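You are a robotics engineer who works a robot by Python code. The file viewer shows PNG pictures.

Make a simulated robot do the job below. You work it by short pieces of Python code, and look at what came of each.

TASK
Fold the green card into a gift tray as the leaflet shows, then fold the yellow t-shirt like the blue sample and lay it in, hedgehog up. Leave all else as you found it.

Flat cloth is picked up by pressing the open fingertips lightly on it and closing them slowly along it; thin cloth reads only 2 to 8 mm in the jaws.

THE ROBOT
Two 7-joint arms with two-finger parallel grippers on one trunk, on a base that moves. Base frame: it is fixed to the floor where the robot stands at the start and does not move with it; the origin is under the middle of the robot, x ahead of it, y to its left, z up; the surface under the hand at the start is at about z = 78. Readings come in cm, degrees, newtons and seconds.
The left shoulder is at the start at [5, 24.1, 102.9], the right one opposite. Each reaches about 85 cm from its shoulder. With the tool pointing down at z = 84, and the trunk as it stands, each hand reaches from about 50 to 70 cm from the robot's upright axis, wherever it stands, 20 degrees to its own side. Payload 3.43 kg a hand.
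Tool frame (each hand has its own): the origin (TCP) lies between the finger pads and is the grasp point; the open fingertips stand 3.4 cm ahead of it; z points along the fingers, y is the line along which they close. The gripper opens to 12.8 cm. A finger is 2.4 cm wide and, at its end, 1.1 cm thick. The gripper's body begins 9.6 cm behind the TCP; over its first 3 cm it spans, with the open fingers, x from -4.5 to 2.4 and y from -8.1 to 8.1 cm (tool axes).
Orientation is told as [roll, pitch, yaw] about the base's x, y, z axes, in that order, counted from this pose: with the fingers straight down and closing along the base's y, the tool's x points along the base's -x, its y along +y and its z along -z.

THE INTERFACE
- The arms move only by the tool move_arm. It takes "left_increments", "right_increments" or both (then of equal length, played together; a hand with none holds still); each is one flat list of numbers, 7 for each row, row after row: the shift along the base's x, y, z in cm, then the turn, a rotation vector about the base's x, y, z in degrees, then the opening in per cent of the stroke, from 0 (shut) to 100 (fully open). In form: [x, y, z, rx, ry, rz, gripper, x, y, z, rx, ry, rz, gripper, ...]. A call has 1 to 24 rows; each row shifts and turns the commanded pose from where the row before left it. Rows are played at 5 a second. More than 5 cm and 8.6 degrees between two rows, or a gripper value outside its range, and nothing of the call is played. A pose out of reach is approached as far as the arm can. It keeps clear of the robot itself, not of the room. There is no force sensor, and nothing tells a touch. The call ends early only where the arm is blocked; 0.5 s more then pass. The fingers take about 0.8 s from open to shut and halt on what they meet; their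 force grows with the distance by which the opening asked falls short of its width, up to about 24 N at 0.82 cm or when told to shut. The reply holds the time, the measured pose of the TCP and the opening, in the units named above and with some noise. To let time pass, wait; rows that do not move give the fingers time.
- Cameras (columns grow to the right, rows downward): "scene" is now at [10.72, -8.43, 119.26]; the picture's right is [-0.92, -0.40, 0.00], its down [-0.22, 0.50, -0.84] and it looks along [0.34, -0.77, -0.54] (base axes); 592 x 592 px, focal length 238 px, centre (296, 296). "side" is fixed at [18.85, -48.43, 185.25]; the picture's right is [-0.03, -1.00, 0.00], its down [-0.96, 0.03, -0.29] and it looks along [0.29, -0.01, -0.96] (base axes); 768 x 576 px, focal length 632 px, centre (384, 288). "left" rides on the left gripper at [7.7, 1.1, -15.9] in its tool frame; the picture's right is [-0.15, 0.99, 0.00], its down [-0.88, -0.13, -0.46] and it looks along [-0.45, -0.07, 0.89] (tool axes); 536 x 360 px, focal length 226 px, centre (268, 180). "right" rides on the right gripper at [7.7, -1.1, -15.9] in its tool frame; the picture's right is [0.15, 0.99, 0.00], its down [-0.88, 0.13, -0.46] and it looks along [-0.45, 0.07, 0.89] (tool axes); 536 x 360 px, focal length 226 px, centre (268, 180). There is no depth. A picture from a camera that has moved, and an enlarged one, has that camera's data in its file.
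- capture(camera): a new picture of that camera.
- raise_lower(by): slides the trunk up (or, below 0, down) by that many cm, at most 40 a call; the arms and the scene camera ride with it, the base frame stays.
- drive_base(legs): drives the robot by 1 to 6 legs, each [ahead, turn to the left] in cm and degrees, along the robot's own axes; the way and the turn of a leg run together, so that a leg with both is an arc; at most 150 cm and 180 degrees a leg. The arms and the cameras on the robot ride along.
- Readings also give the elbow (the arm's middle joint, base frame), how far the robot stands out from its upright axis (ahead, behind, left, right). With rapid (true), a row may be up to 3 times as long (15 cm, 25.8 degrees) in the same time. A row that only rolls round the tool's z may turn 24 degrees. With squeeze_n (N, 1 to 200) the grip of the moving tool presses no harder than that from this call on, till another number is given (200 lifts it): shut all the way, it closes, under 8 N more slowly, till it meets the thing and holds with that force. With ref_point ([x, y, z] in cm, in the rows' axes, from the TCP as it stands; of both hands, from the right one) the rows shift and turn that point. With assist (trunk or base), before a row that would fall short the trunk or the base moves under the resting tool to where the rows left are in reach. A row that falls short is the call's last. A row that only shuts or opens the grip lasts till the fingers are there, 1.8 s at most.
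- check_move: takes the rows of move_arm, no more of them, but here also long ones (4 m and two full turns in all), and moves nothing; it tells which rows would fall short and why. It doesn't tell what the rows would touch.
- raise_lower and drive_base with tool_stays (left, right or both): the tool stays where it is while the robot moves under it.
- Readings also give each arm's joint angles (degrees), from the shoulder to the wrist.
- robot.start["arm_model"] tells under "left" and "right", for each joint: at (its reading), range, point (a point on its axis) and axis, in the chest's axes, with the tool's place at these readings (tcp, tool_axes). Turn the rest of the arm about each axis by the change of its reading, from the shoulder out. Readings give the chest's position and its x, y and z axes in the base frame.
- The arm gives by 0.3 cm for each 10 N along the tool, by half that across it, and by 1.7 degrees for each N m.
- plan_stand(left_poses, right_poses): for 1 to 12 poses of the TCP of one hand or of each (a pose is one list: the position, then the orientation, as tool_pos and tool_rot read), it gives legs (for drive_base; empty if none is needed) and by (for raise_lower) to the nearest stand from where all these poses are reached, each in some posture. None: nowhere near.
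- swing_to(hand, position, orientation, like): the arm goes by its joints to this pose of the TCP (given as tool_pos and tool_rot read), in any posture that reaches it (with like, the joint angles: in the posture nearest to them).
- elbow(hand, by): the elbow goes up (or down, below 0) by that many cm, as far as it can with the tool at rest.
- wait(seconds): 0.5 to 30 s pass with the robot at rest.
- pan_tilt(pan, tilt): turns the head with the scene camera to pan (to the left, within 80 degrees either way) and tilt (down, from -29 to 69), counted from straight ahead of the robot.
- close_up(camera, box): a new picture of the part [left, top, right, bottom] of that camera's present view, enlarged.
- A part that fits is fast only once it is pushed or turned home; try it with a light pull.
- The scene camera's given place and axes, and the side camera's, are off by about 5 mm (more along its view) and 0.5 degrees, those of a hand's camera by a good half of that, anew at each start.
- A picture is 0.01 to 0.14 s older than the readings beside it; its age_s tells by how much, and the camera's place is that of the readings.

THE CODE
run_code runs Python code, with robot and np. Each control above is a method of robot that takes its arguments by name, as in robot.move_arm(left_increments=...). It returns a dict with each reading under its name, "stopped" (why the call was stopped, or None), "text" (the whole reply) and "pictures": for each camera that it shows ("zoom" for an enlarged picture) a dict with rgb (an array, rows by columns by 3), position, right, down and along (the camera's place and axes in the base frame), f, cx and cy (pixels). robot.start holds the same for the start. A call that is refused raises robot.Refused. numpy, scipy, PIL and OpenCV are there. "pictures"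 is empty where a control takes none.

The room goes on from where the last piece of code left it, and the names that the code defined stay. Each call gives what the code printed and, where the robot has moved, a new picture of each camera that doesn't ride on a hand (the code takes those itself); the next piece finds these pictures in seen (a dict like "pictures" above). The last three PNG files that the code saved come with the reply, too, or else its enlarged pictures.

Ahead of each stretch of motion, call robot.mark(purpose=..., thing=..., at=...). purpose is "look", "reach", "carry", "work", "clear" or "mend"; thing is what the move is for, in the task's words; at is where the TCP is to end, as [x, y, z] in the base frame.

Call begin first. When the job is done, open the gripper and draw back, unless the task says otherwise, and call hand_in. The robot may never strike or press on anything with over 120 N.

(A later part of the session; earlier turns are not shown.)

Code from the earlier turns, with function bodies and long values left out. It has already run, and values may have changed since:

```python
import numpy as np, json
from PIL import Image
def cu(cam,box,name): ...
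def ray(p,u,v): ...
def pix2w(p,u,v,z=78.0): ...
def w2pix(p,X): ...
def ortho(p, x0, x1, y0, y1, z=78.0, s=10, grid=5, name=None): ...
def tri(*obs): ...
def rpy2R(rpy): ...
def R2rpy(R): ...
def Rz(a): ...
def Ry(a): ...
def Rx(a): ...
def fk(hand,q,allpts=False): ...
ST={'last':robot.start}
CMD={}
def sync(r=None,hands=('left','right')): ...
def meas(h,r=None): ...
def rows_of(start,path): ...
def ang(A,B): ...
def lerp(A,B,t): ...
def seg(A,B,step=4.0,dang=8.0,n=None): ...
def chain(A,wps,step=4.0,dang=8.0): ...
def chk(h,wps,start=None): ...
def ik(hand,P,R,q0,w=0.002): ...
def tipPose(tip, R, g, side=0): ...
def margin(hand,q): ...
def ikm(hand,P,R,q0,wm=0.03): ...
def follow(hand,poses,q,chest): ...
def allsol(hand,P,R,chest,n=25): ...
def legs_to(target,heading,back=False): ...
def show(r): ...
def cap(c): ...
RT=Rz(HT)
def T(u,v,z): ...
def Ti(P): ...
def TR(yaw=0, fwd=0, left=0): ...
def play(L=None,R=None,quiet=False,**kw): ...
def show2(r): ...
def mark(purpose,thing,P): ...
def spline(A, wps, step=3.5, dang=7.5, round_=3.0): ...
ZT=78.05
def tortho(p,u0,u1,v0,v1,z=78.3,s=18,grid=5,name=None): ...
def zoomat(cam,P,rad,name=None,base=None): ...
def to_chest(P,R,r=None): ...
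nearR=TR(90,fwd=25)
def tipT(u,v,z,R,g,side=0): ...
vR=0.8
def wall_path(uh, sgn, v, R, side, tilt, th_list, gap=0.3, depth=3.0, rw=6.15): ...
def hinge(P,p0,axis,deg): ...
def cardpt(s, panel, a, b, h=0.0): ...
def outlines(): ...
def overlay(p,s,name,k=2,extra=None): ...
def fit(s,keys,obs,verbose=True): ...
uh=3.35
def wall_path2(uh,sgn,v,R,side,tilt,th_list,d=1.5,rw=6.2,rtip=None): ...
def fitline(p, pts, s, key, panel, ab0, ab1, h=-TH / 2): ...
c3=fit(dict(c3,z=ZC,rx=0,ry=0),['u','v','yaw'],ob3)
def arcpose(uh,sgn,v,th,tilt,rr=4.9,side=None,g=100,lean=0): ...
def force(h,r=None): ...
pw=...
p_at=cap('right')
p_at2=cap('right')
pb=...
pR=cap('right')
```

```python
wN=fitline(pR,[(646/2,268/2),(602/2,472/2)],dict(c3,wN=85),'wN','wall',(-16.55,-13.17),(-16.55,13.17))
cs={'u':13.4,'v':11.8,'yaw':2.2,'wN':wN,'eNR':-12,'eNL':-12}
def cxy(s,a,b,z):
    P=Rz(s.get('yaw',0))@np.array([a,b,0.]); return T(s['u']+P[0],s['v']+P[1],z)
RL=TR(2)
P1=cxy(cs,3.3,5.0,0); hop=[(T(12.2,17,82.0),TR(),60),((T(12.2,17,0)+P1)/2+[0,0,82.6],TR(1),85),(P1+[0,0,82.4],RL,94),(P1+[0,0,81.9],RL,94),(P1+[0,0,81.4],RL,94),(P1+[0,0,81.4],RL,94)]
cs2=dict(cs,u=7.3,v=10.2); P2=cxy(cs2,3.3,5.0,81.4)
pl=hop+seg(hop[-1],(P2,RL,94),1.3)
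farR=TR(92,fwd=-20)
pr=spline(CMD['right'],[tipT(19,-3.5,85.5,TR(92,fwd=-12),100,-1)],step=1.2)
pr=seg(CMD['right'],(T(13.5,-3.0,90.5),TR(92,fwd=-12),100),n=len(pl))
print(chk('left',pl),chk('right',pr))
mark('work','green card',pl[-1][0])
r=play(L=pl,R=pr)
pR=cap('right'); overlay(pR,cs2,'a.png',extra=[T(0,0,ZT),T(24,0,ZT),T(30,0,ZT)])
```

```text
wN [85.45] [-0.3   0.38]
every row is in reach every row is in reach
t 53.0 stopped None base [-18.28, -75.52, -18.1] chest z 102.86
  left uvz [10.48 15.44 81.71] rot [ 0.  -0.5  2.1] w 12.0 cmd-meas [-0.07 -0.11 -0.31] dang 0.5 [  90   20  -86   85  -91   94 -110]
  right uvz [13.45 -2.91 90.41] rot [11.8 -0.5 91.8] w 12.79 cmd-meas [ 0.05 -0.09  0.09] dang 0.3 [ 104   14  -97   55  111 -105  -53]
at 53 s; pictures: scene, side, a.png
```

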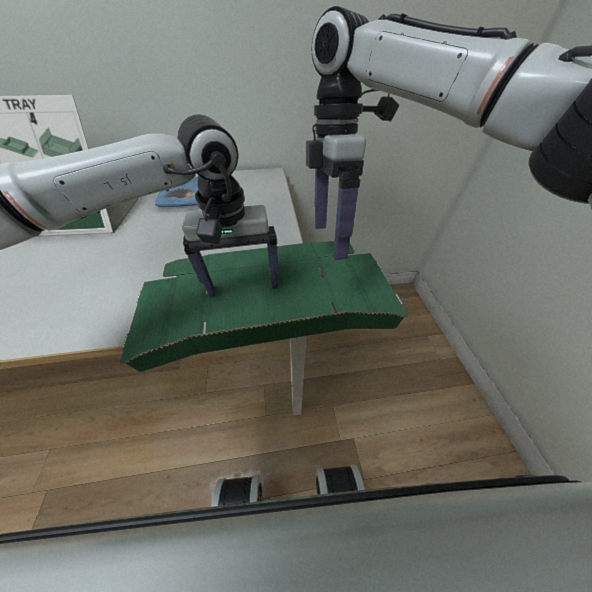

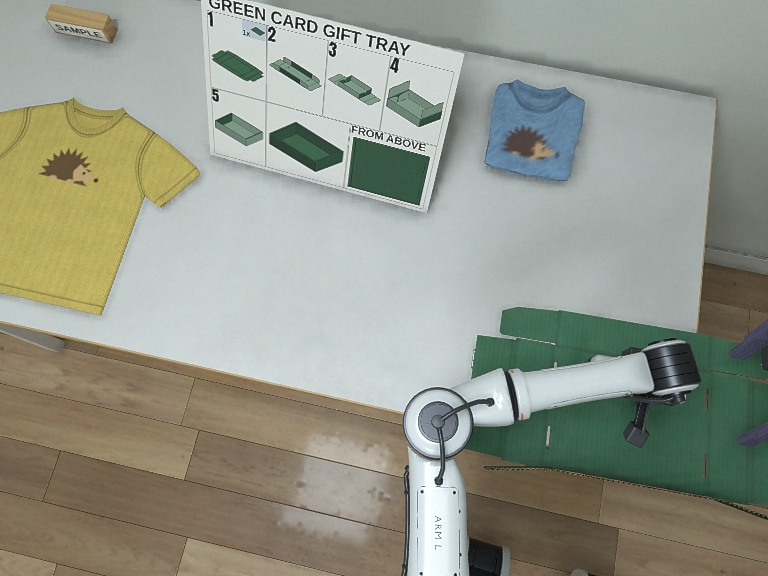

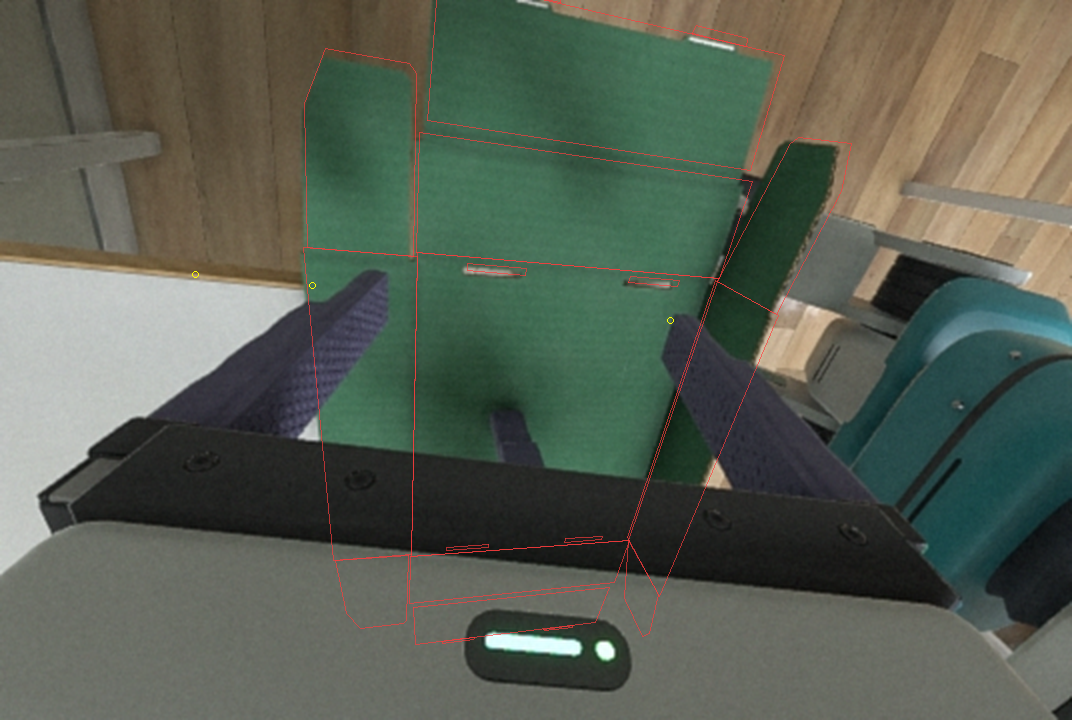

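```python
pz=cu('right',[170,115,370,200],'a.png')
Pm,Rm=meas('right')
def toolpts(h,p,pts):
    Pm,Rm=meas(h); return np.array([w2pix(p,Pm+Rm@np.array(x)) for x in pts])
tips=[(1.2,-6.4,3.4),(-1.2,-6.4,3.4),(1.2,6.4,3.4),(-1.2,6.4,3.4)]
overlay(pz,cs2,'a.png',k=2,extra=[Pm+Rm@np.array(x) for x in tips]); print(toolpts('right',pz,tips)*2)
pzl=cu('left',[160,115,380,200],'b.png'); Pl,Rl=meas('left')
tl=[(1.2,-6.0,3.4),(-1.2,-6.0,3.4),(1.2,6.0,3.4),(-1.2,6.0,3.4)]
overlay(pzl,cs2,'b.png',k=2,extra=[Pl+Rl@np.array(x) for x in tl]); print(toolpts('left',pzl,tl)*2)
def ikworld(h,poses,ahead=0,up=0,turn=0,q=None):
    r=ST['last']; A=np.array(r['chest axes']).T; c=np.array(r['chest position'])+A@[ahead,0,up]; A=Rz(turn)@A
    q=np.array(r[h+'_joint angles']) if q is None else q
    for w in poses:
        q,e=ikm(h,A.T@(w[0]-c),A.T@w[1],q); print('  ',h,Ti(w[0]),np.round(q).astype(int),'err %.2f'%e,'margin %.0f'%margin(h,q).min())
    return q
uf=7.3+10.3+0.46
test=[tipT(uf+6.3-0.9,-1.7,75.5,farR,100,-1),tipT(uf+3,-1.7,81.5,farR,100,-1),tipT(uf-3.5,-1.7,81.5,TR(92,fwd=-8),100,-1),
 (T(-4.5,-9,84),TR(90,fwd=-15,left=20),0),(T(3,2,84),TR(90,fwd=-10,left=25),0)]
for ah,up in((6,0),(6,8),(9,8),(9,14)):
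    print(ah,up); ikworld('right',test,ah,up,3); ikworld('left',[CMD['left']],ah,up,3)
```

```text
[[143.17 247.99]
 [142.47 382.41]
 [900.28 355.85]
 [861.92 479.55]]
[[198.51 353.41]
 [232.68 466.49]
 [845.02 261.76]
 [847.   383.86]]
6 0
   right [18.61 -1.92 80.88] [ 104   11 -123   53  131  -93  -59] err 0.00 margin 22
   right [16.21 -1.92 86.88] [ 113   14 -124   62  136  -94  -55] err 0.00 margin 21
   right [ 8.7  -1.92 85.76] [ 122   28 -120  100  123  -77  -34] err 0.00 margin 27
   right [-4.5 -9.  84. ] [ 123   66 -122  127  124  -74  -41] err 0.00 margin 17
   right [ 3.  2. 84.] [ 115   45 -116  115  126  -59  -37] err 0.00 margin 29
   left [10.41 15.32 81.4 ] [  94   20  -91   96  -86   90 -101] err 0.00 margin 25
6 8
   right [18.61 -1.92 80.88] [  92   12 -113   51  118  -90  -58] err 0.00 margin 25
   right [16.21 -1.92 86.88] [ 102   16 -117   63  125  -90  -52] err 0.00 margin 25
   right [ 8.7  -1.92 85.76] [ 109   29 -118  101  112  -73  -30] err 0.00 margin 29
   right [-4.5 -9.  84. ] [ 108   66 -122  127  112  -66  -43] err 0.00 margin 17
   right [ 3.  2. 84.] [ 101   44 -115  114  114  -54  -36] err 0.00 margin 30
   left [10.41 15.32 81.4 ] [  82   20  -91   95  -98   87 -102] err 0.00 margin 28
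9 8
   right [18.61 -1.92 80.88] [  90   18 -106   63  111  -90  -50] err 0.00 margin 25
   right [16.21 -1.92 86.88] [ 101   21 -111   74  119  -90  -45] err 0.00 margin 25
   right [ 8.7  -1.92 85.76] [ 106   33 -112  108  107  -76  -24] err 0.00 margin 35
   right [-4.5 -9.  84. ] [ 103   70 -117  133  108  -68  -38] err 0.00 margin 11
   right [ 3.  2. 84.] [  98   48 -111  121  108  -55  -29] err 0.00 margin 23
   left [10.41 15.32 81.4 ] [ 82  22 -91 102 -99  88 -96] err 0.00 margin 27
9 14
   right [18.61 -1.92 80.88] [  82   16 -104   59  105  -87  -52] err 0.00 margin 28
   right [16.21 -1.92 86.88] [  89   22 -103   72  108  -90  -44] err 0.00 margin 25
   right [ 8.7  -1.92 85.76] [  90   34 -105  106   94  -79  -22] err 0.00 margin 36
   right [-4.5 -9.  84. ] [  84   69 -109  129   97  -64  -39] err 0.00 margin 15
   right [ 3.  2. 84.] [  82   48 -104  117   96  -56  -29] err 0.00 margin 27
   left [10.41 15.32 81.4 ] [  76   21  -95   99 -105   83  -98] err 0.00 margin 32
at 53 s; pictures: a.png, b.png
```

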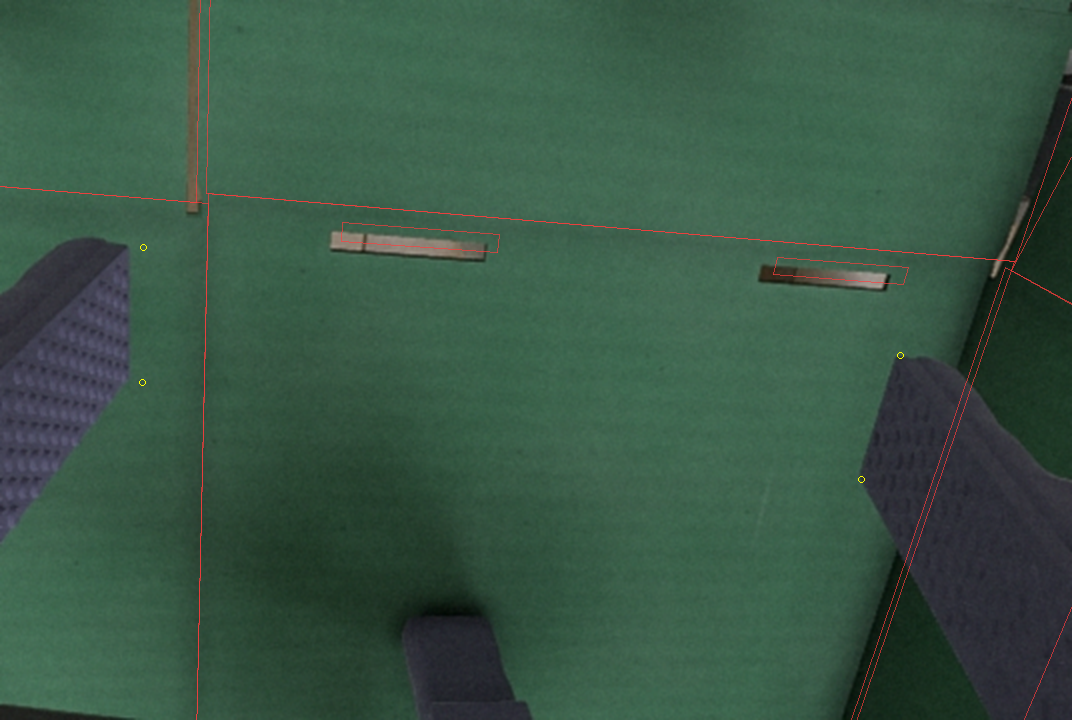

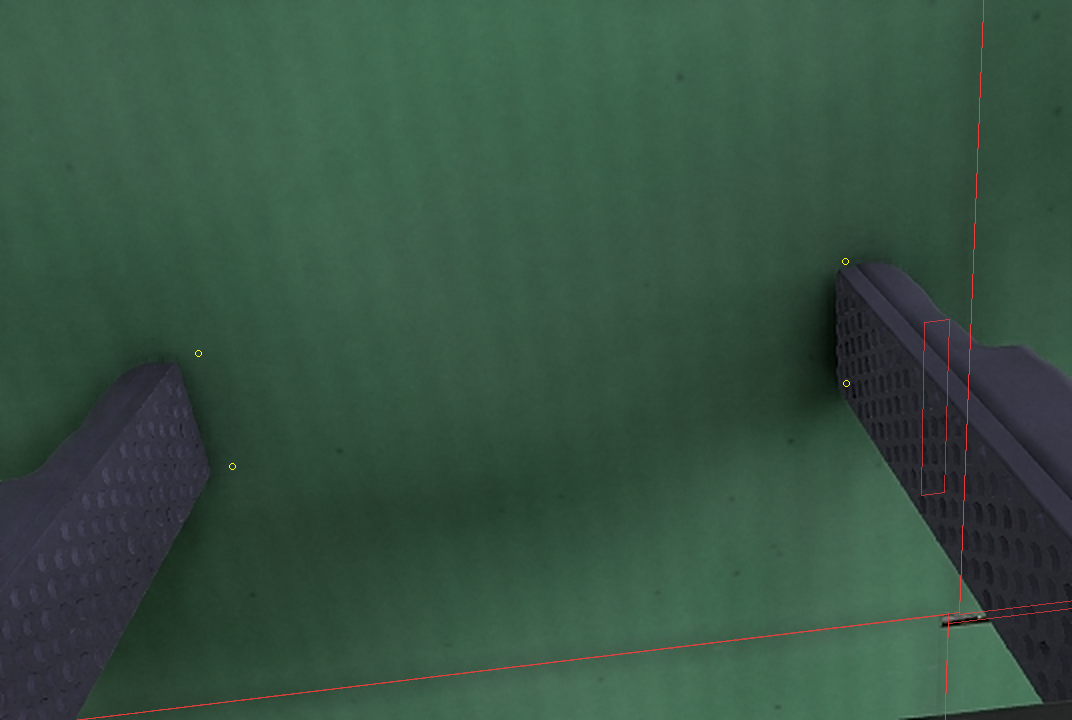

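```python
CAL={'right':(0.15,0.02),'left':(0.28,-0.13)}
def fixcam(p,c):
    if c in CAL:
        p=dict(p); p['position']=np.array(p['position'])+CAL[c][0]*np.array(p['right'])+CAL[c][1]*np.array(p['down'])
    return p
def cap(c): return fixcam(robot.capture(camera=c)['pictures'][c],c)
def cu(cam,box,name=None):
    p=fixcam(robot.close_up(camera=cam,box=box)['pictures']['zoom'],cam)
    if name: Image.fromarray(p['rgb']).save(name)
    return p
mark('reach','green card, far long wall',test[0][0])
r=robot.drive_base(legs=[[7,0]],tool_stays='left'); print(r['text'][:300]); sync(r,('right',)); show2(r)
pR=cap('right'); cs=dict(cs2,u=7.45,v=10.4); overlay(pR,cs,'a.png',extra=[T(0,0,ZT),T(25,0,ZT),T(30,0,ZT)])
```

```text
time: 54.9
left_tool_pos: [30.82, -84.79, 81.7]
left_tool_rot: [0.0, 0.0, -12.4]
left_gripper_width: 12.0
left_joint angles: [89.4, 24.7, -84.9, 102.2, -89.5, 94.9, -97.0]
left_elbow: [31.6, -54.9, 102.7]
right_tool_pos: [36.05, -105.42, 90.39]
right_tool_rot: [11.9, -0.6, 77.4]
right_gripper_width:
t 54.9 stopped None base [-11.53, -78.17, -17.8] chest z 102.86
  left uvz [10.42 15.41 81.7 ] rot [0.  0.  2.1] w 12.0 cmd-meas [-0.02 -0.09 -0.3 ] dang 0.1 [ 89  25 -85 102 -90  95 -97]
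  right uvz [20.65 -3.25 90.39] rot [11.9 -0.6 91.9] w 12.79 cmd-meas [0. 0. 0.] dang 0.0 [ 104   14  -96   54  111 -105  -53]
at 55 s; pictures: scene, side, a.png
```

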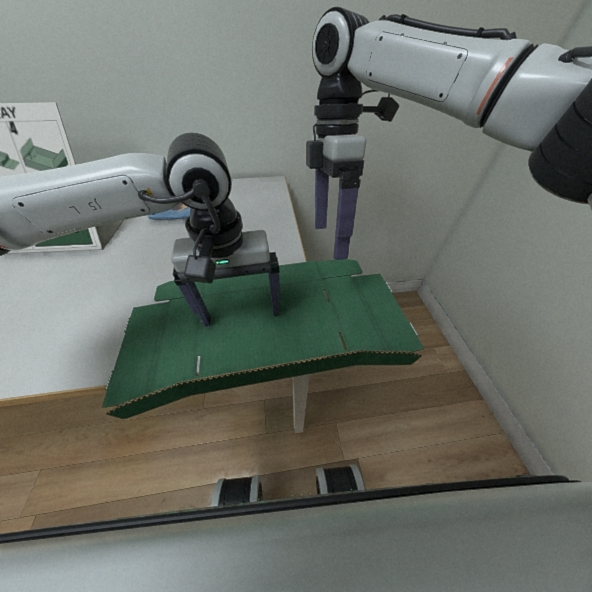

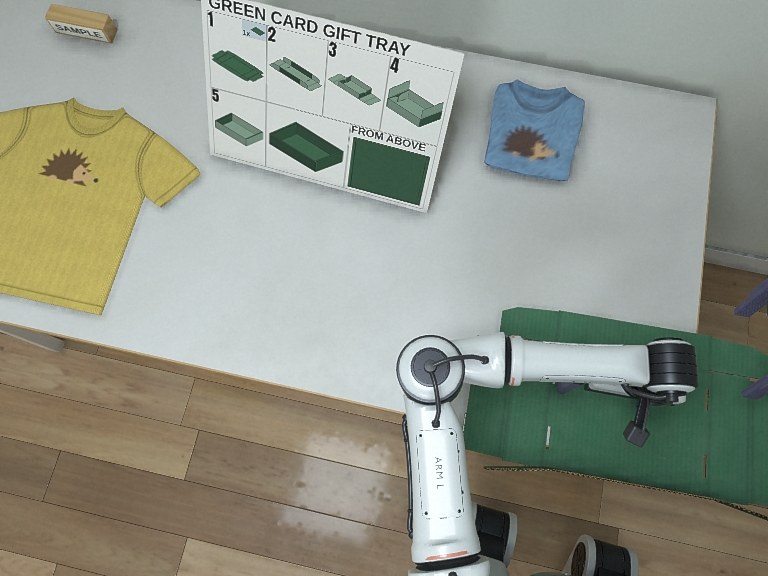

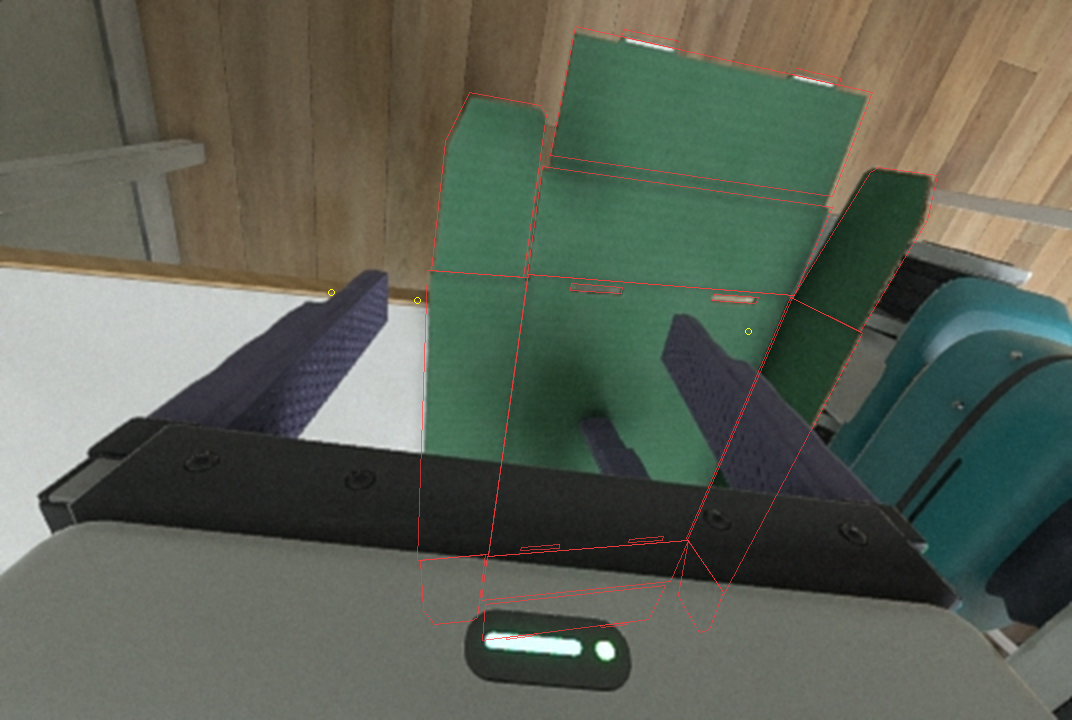

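```python
uf=18.2; vF=-1.65; tl=26; farR=TR(92,fwd=-tl)
def wp(th,d,gap=0): 
    a=np.radians(th); t=np.radians(tl); rw=6.25
    s=-rw*np.cos(a)-gap+d*np.sin(t)-0.15*np.sin(a); z=78.2+rw*np.sin(a)-d*np.cos(t)-0.15*np.cos(a)
    return tipT(uf-s,vF,z,farR,100,-1)
pr=spline(CMD['right'],[tipT(26.0,vF-0.3,79.5,farR,100,-1),wp(0,3.0,0.5)],step=2.2,round_=2)+[wp(0,3.0,0.0)]
pw=[wp(th,d) for th,d in[(6,3.0),(13,3.0),(21,2.9),(30,2.7),(39,2.5),(48,2.2)]]
print(chk('right',pr+pw))
Ltip=CMD['left'][0]+[0,0,-3.4]
Lhold=tipPose(Ltip+[0,0,-0.68],TR(2,left=1.5),94)
mark('reach','green card, far long wall',pr[-1][0])
r=play(L=seg(CMD['left'],Lhold,n=3),R=pr)
pR=cap('right'); overlay(pR,cs,'b.png',extra=[T(0,0,ZT),T(25,0,ZT),T(30,0,ZT)])
```

```text
every row is in reach
t 57.0 stopped None base [-11.56, -78.16, -17.8] chest z 102.86
  left uvz [10.37 15.33 81.69] rot [ 0.1 -0.1  2. ] w 11.93 cmd-meas [ 0.03 -0.09 -0.97] dang 1.4 [ 89  24 -85 102 -90  95 -97]
  right uvz [18.91 -1.99 81.21] rot [25.9 -0.8 91.7] w 12.79 cmd-meas [-0.03  0.12  0.  ] dang 0.2 [  95    4 -107   38  119 -106  -62]
at 57 s; pictures: scene, side, b.png
```

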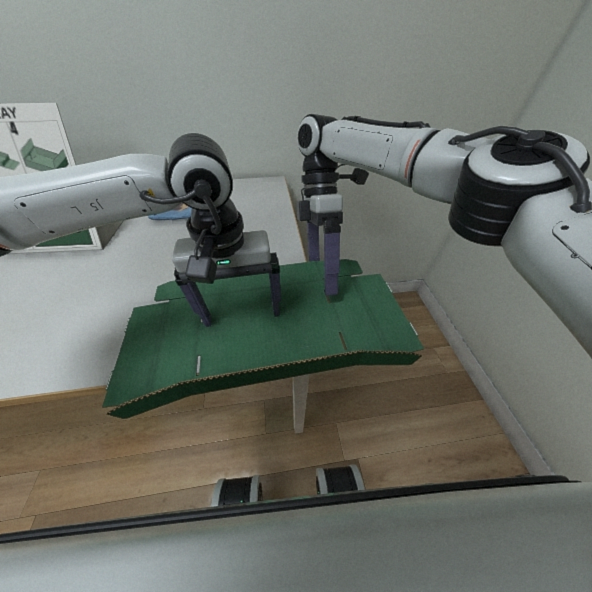

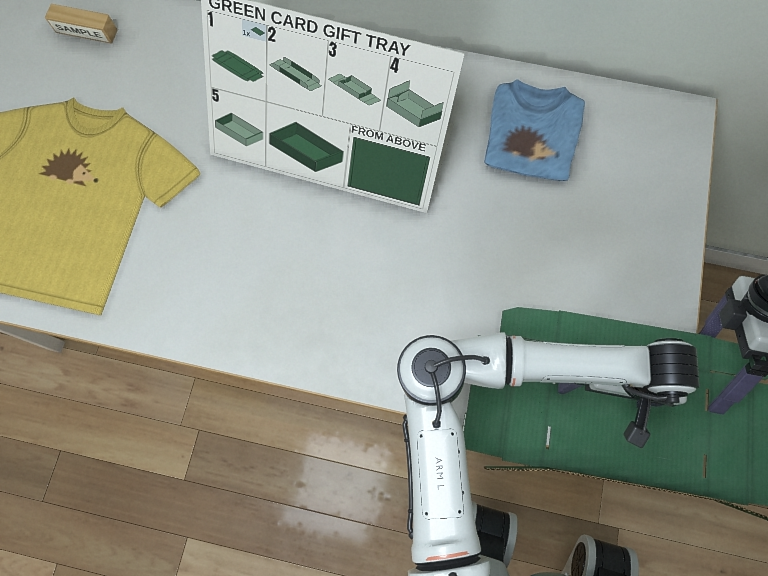

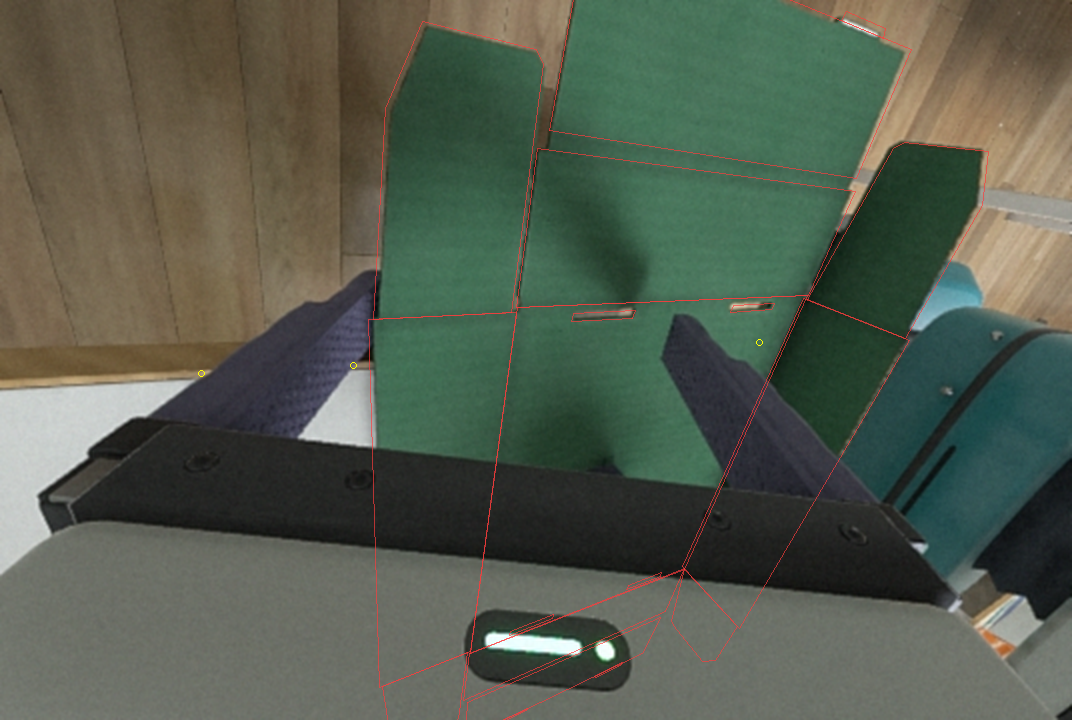

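```python
pw=[wp(th,d,-0.1) for th,d in[(6,3.0),(13,3.0),(21,2.9),(30,2.7),(39,2.5),(48,2.2)]]
mark('work','green card, far long wall',pw[-1][0])
r=play(R=pw); print(force('right'),force('left'))
pR=cap('right'); overlay(pR,dict(cs,wF=42),'a.png')
```

```text
t 58.6 stopped None base [-11.57, -78.16, -17.8] chest z 102.84
  left uvz [10.3  15.22 81.69] rot [0.1 0.  1.4] w 11.95 cmd-meas [ 0.11  0.01 -0.97] dang 1.5 [ 89  24 -85 102 -90  95 -98]
  right uvz [17.26 -2.   86.4 ] rot [25.8 -0.6 91.5] w 12.79 cmd-meas [-0.09  0.13  0.23] dang 0.4 [ 101    8 -106   47  122 -109  -56]
[  8.41  -8.56 -10.16] [-7.28 -0.68 32.37]
at 59 s; pictures: scene, side, a.png
```

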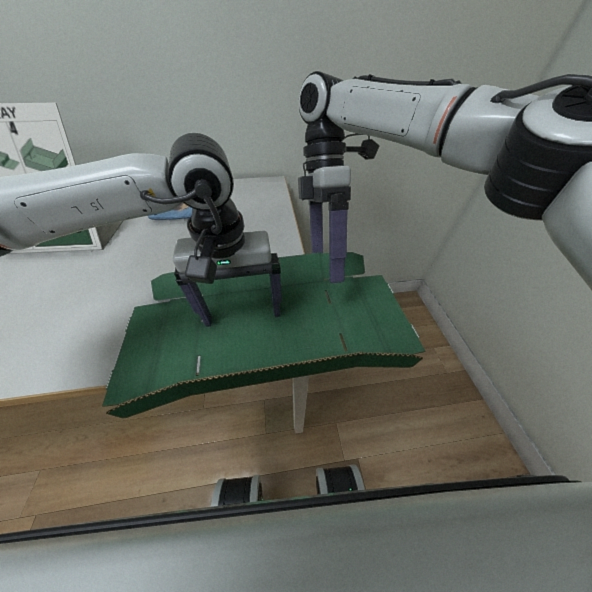

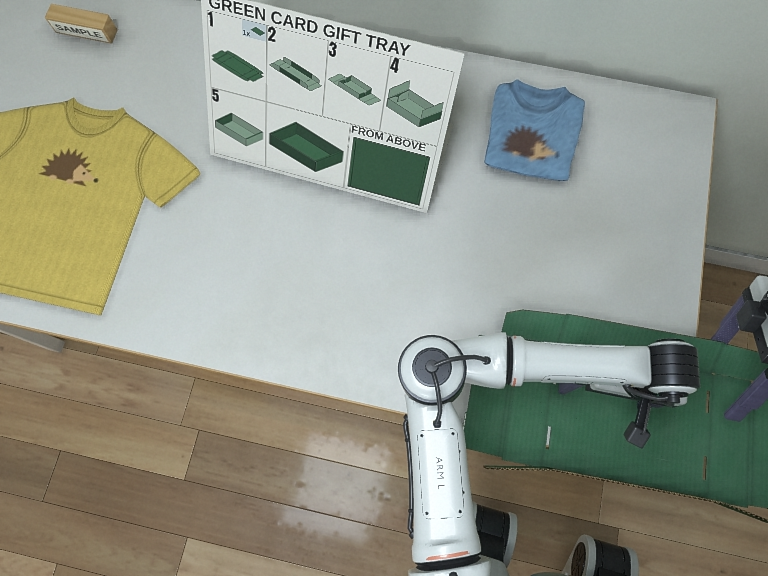

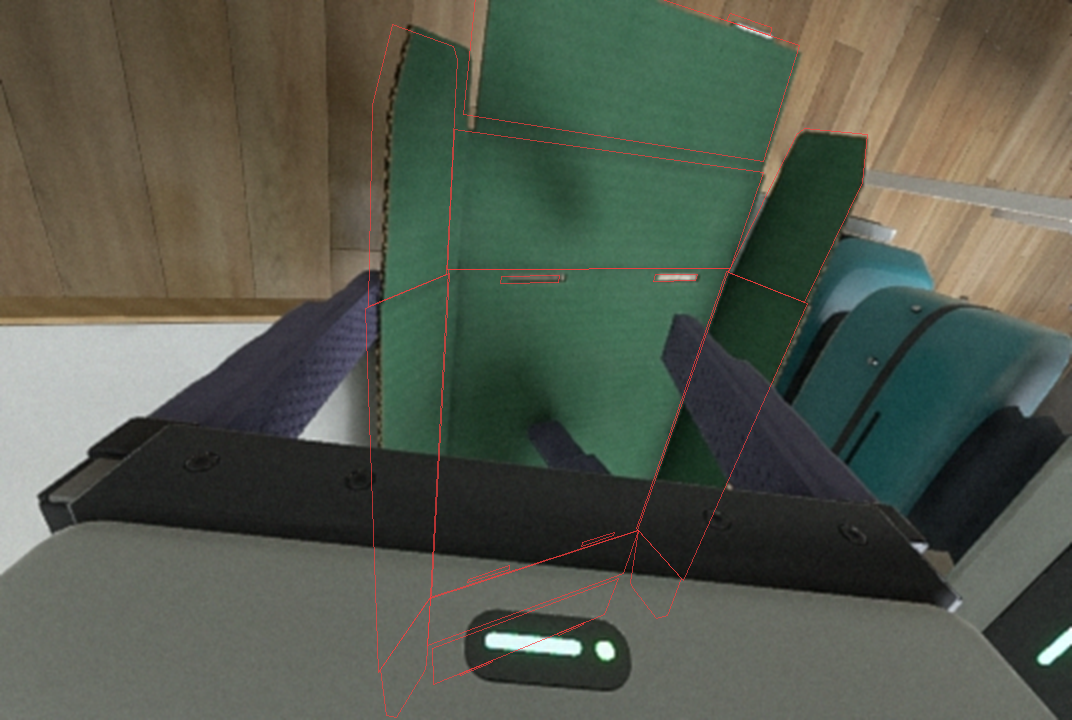

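```python
uf=17.8
def arcF(th,tilt,rr):
    a=np.radians(th); s=-rr*np.cos(a)-0.15*np.sin(a); z=78.18+rr*np.sin(a)-0.15*np.cos(a)
    return tipT(uf-s,vF,z,TR(92,fwd=-tilt),100,-1)
pw=[wp(54,1.9,0),wp(64,1.7,0)]+[arcF(*x) for x in[(76,25,4.6),(89,23,4.7),(102,21,4.8),(115,18,4.9),(127,15,4.9),(138,12,4.9),(147,10,4.9),(154,9,4.9)]]
print(chk('right',pw))
mark('work','green card, far long wall',pw[-1][0])
r=play(R=pw); print(force('right'),force('left'))
p_at=cap('right'); overlay(p_at,dict(cs,u=7.2,yaw=1.4,wF=143),'b.png')
r=robot.wait(seconds=5); ST['last']=r; print(force('right'))
p_at=cap('right'); overlay(p_at,dict(cs,u=7.2,yaw=1.4,wF=143),'a.png')
```

```text
every row is in reach
t 60.9 stopped None base [-11.56, -78.17, -17.8] chest z 102.86
  left uvz [10.23 15.15 81.69] rot [ 0.1 -0.1  1. ] w 11.95 cmd-meas [ 0.17  0.08 -0.97] dang 1.7 [ 89  24 -85 102 -90  95 -98]
  right uvz [ 8.   -1.93 85.54] rot [ 6.8 -0.2 92. ] w 12.79 cmd-meas [-0.32  0.06 -0.72] dang 2.2 [ 111   30 -105  102  114  -85  -28]
[18.47 -3.72 23.03] [-11.55  -5.24  32.36]
[13.   -3.17 20.64]
at 67 s; pictures: scene, side, b.png, a.png
```

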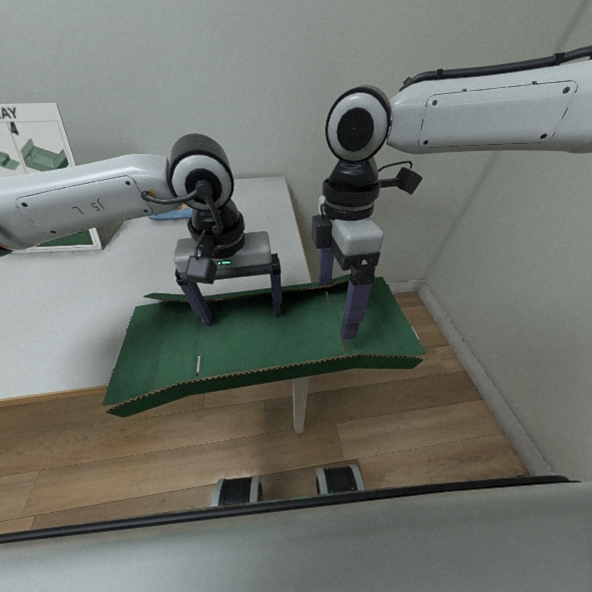

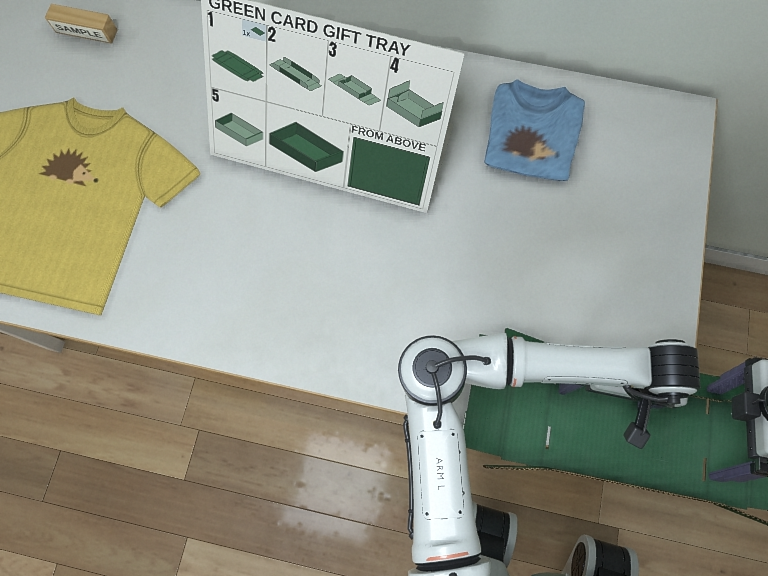

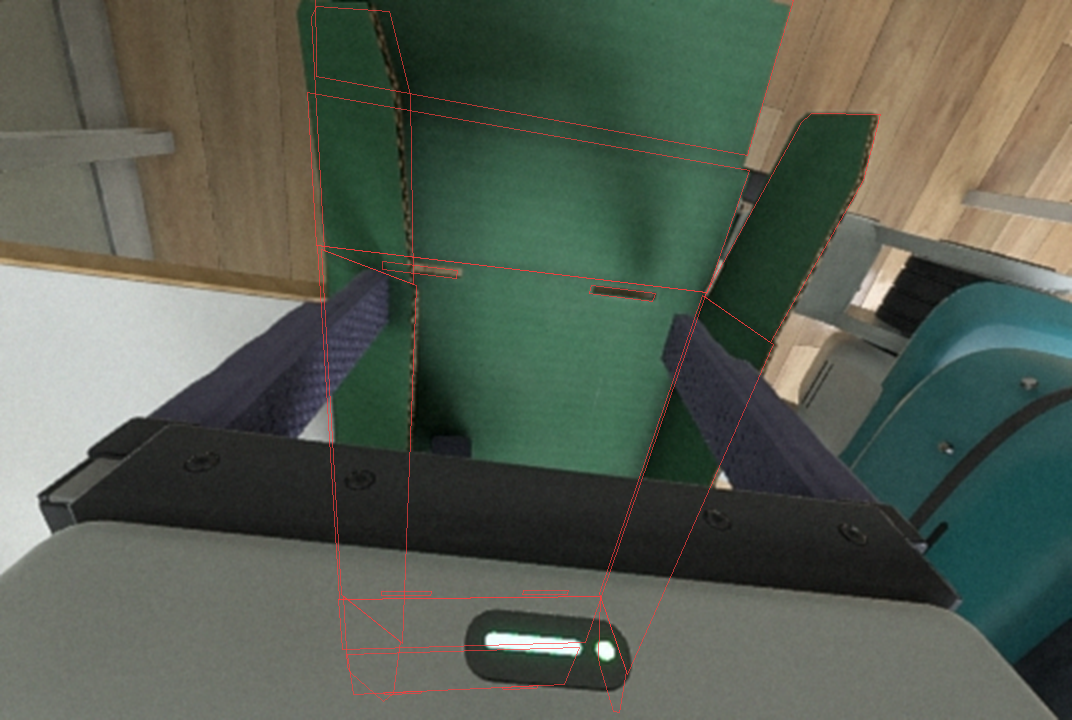

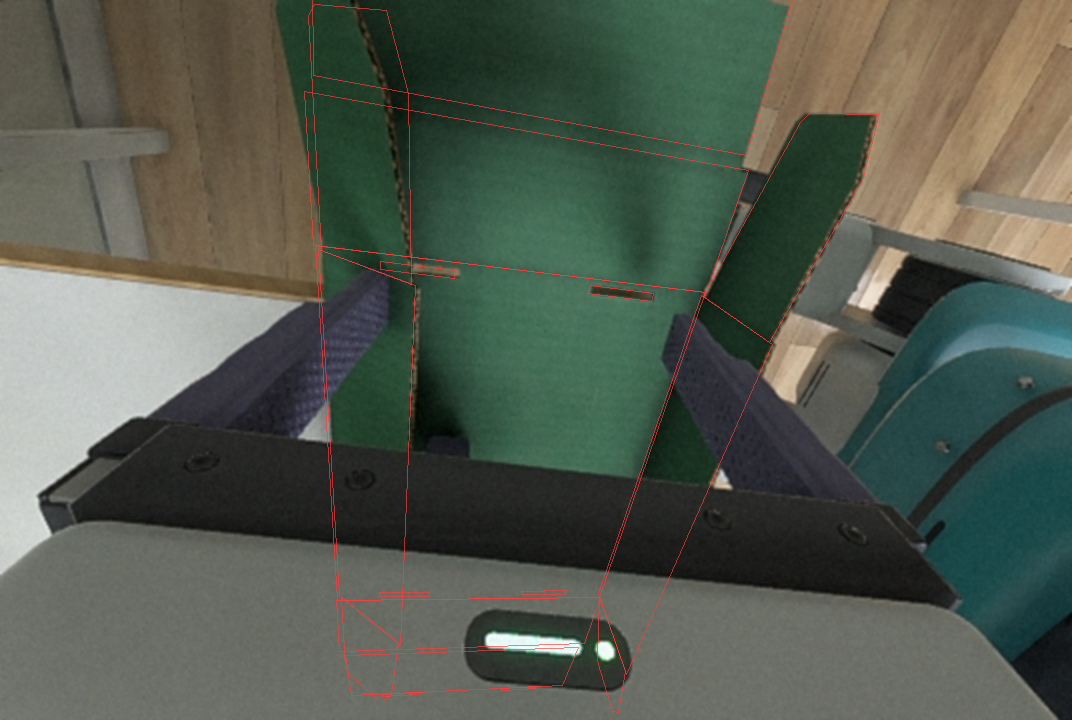

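```python
cs=dict(cs,u=7.2,v=10.35,yaw=1.4,wF=85,eFR=-6,eFL=-6)
def earpose(s,sa,sb,phi,R,r=6.5,z=81.0,extra=0,g=0):
    f=np.radians(phi); d=np.array([-sa*np.sin(f),sb*np.cos(f)]); n=np.array([sa*np.cos(f),sb*np.sin(f)])
    Rc=Rz(-s.get('yaw',0))@RT.T@R; n3=np.r_[n,0]
    sup=1.2*abs(Rc[:,0]@n3)+1.1*abs(Rc[:,1]@n3)+0.15+extra
    c=np.array([sa*10.55,sb*13.17])+r*d+sup*n
    return tipPose(cxy(s,c[0],c[1],z),R,g)
RE=TR(91,fwd=-5,left=12)
pb=[arcF(*x) for x in[(140,9,4.9),(124,8,4.9),(108,8,4.9),(92,7,4.9)]]
e0=earpose(cs,1,-1,-6,RE,extra=1.0)
up1=tipT(19.2,-2.5,85.6,TR(92,fwd=-6,left=3),100,-1)
over=(e0[0]+[0,0,4.7],RE,0)
mid=[lerp(up1,over,t) for t in(0.25,0.5,0.75,1.0)]
pr=pb+[tipT(19.0,-1.8,84.0,TR(92,fwd=-6),100,-1),up1]+mid+[over]+seg(over,e0,1.7)
print(chk('right',pr))
mark('reach','green card, far right ear',e0[0])
Lh2=tipPose(Ltip+[0,0,-0.25],TR(1.6,left=0.5),94)
r=play(L=[CMD['left']]*4+[Lh2],R=pr)
pR=cap('right'); overlay(pR,cs,'a.png')
```

```text
every row is in reach
t 70.3 stopped None base [-11.56, -78.16, -17.8] chest z 102.82
  left uvz [10.24 15.23 81.7 ] rot [0.  0.  1.1] w 12.02 cmd-meas [ 0.16  0.06 -0.55] dang 0.7 [ 89  24 -85 102 -90  95 -98]
  right uvz [21.54 -9.49 84.43] rot [  4.5 -11.9  91.1] w 0.0 cmd-meas [ 0.01  0.09 -0.12] dang 0.3 [ 102   32 -103   69  115  -85  -59]
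at 70 s; pictures: scene, side, a.png
```

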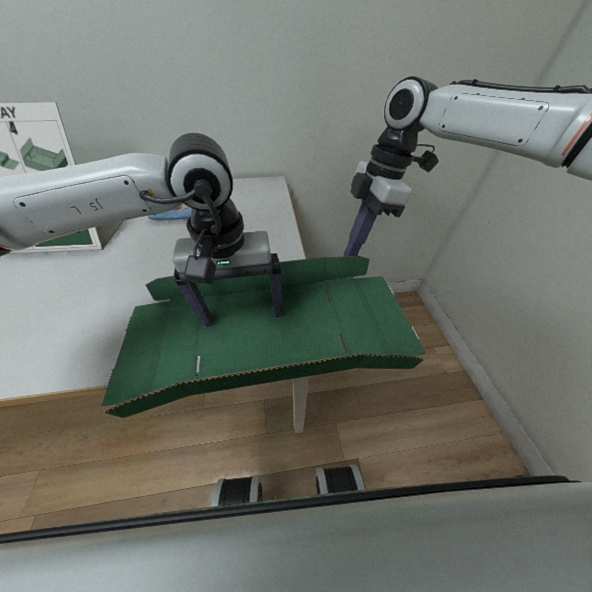

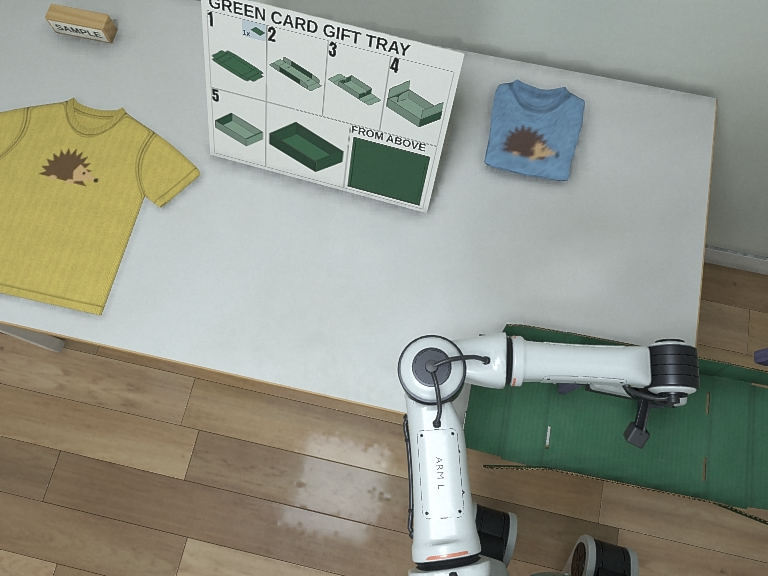

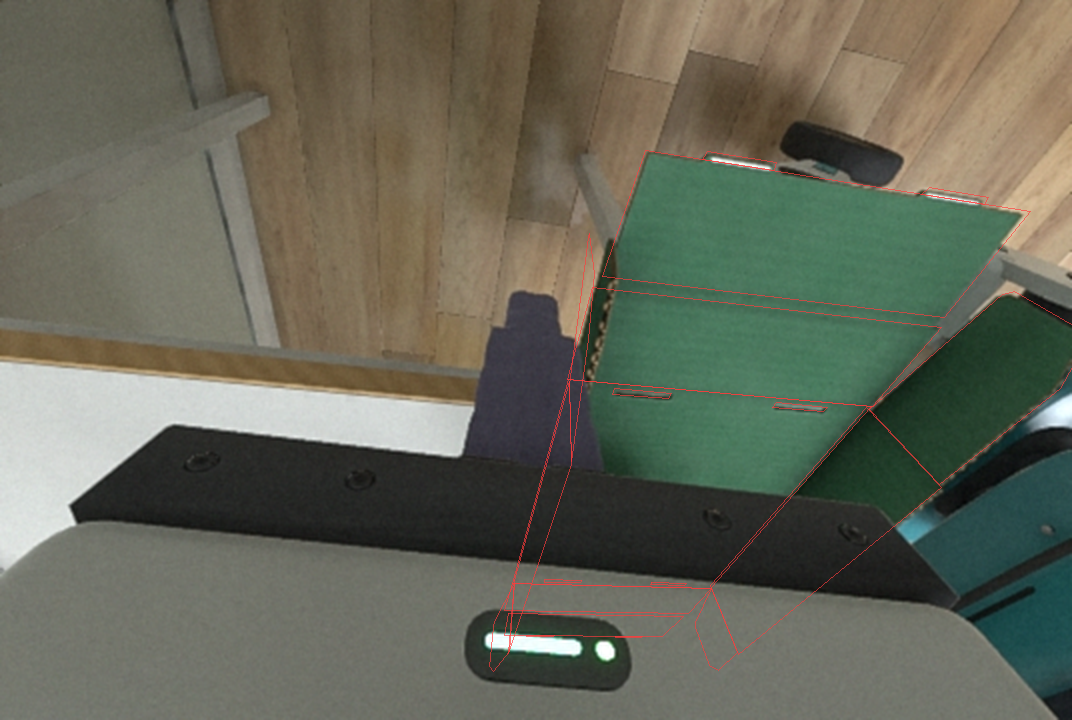

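```python
cs.update(wF=88,eFR=-2)
pw=[earpose(cs,1,-1,ph,RE,r=6.8) for ph in(0,14,28,42,56,70,84,98,112,126,139,150)]
print(chk('right',pw))
mark('work','green card, far right ear',pw[-1][0])
r=play(R=pw); print(force('right'))
p_at=cap('right'); overlay(p_at,dict(cs,eFR=150),'b.png')
p=zoomat('scene',T(8,4,80),20); overlay(p,dict(cs,eFR=150),'a.png',k=1.5)
```

```text
every row is in reach
t 73.1 stopped None base [-11.57, -78.16, -17.8] chest z 102.8
  left uvz [10.25 15.23 81.7 ] rot [0.  0.  1.2] w 12.02 cmd-meas [ 0.15  0.06 -0.55] dang 0.6 [ 89  24 -85 102 -90  95 -98]
  right uvz [13.38  1.66 84.39] rot [  4.9 -11.9  91.1] w 0.0 cmd-meas [-0.01 -0.01 -0.08] dang 0.2 [ 105   28 -102   91  114  -78  -35]
[0.29 0.94 2.71]
at 73 s; pictures: scene, side, b.png, a.png
```

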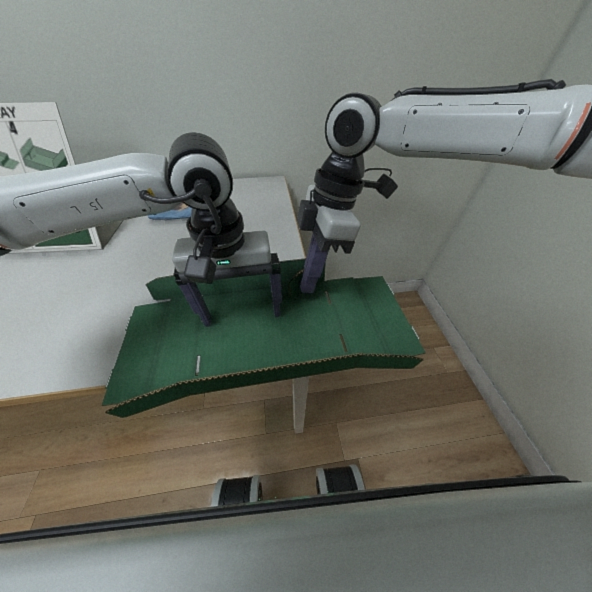

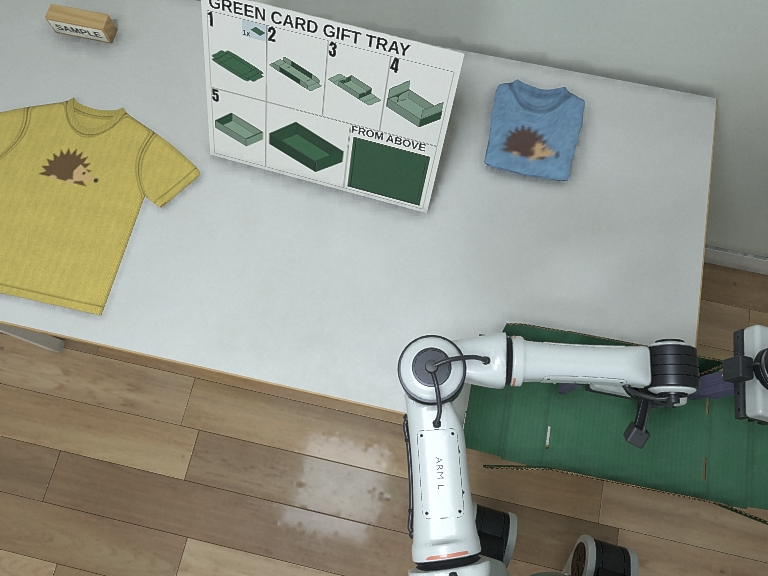

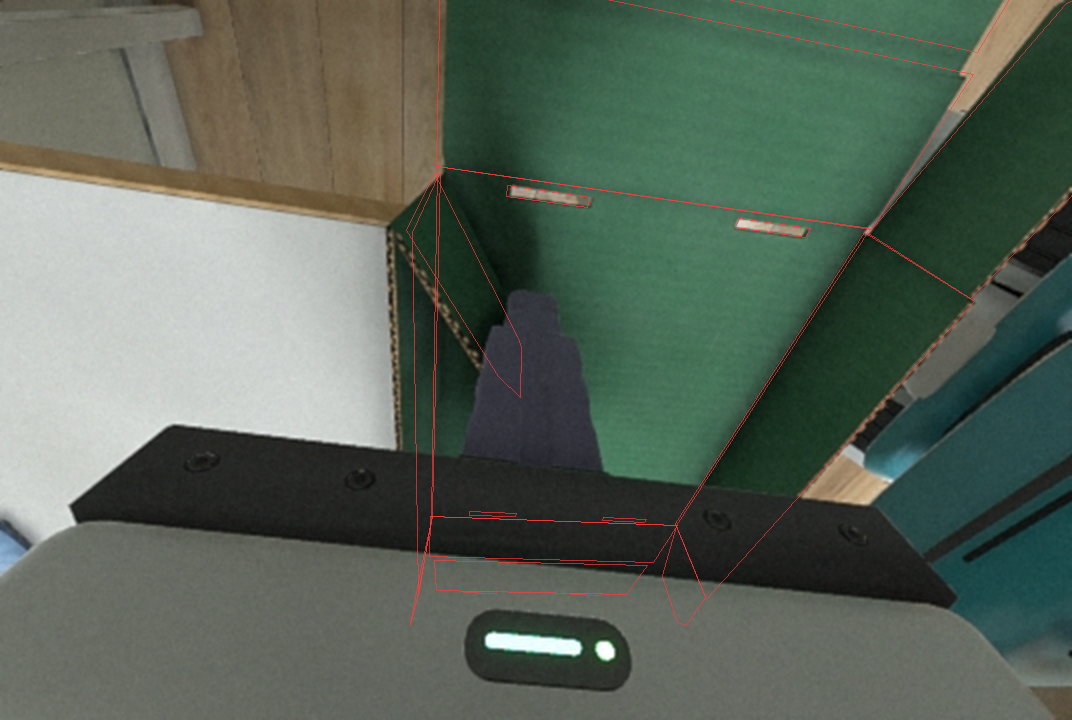

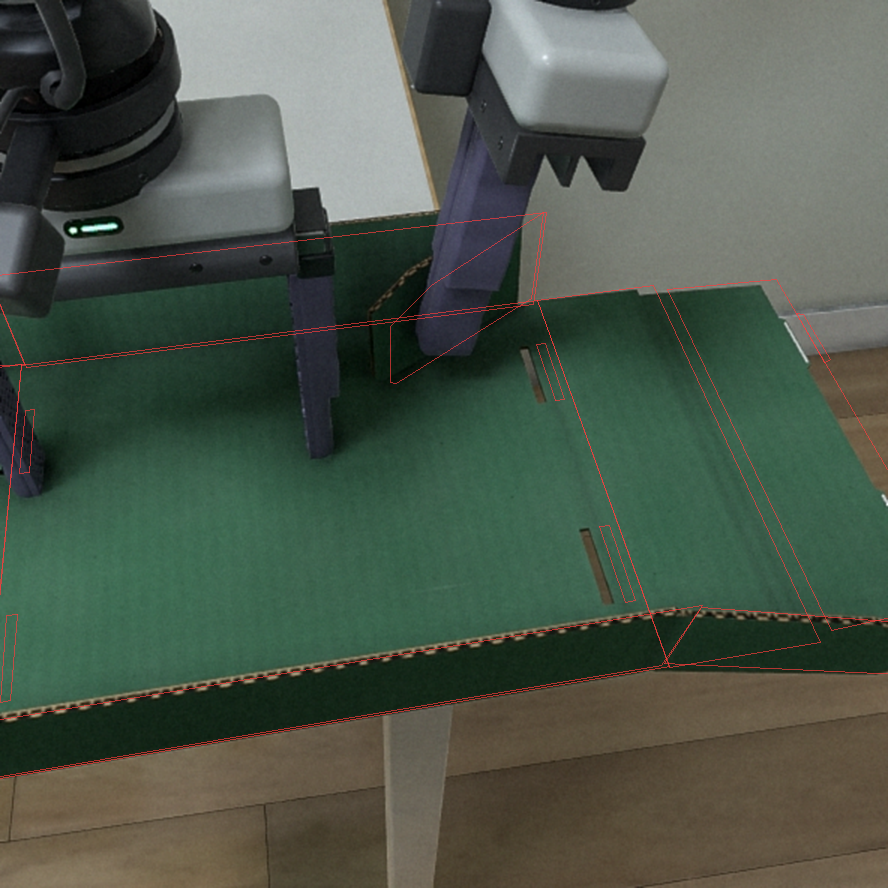

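```python
CAL['scene']=(1.0,-0.1)
pb=[earpose(cs,1,-1,ph,RE,r=6.8) for ph in(130,110,92,76)]
e0=earpose(cs,-1,-1,-13,RE,r=6.8,extra=1.2)
pr=pb+spline(pb[-1],[(pb[-1][0]+RT@[-5,-1.5,4.7],RE,0),(e0[0]+[0,0,4.9],RE,0),e0],step=3.2,round_=2.0)
print(chk('right',pr))
mark('reach','green card, near right ear',e0[0])
r=play(R=pr)
pR=cap('right'); overlay(pR,dict(cs,eFR=85),'b.png')
p=cu('scene',[170,220,450,420]); overlay(p,dict(cs,eFR=85),'a.png',k=1.7)
```

```text
every row is in reach
t 76.0 stopped None base [-11.56, -78.16, -17.8] chest z 102.83
  left uvz [10.26 15.24 81.7 ] rot [0.  0.  1.2] w 12.02 cmd-meas [ 0.15  0.05 -0.55] dang 0.6 [ 89  24 -85 102 -90  95 -98]
  right uvz [-6.76 -9.94 84.3 ] rot [  4.8 -12.   91. ] w 0.0 cmd-meas [0.04 0.04 0.01] dang 0.1 [ 114   68 -104  140  111  -79  -25]
at 76 s; pictures: scene, side, b.png, a.png
```

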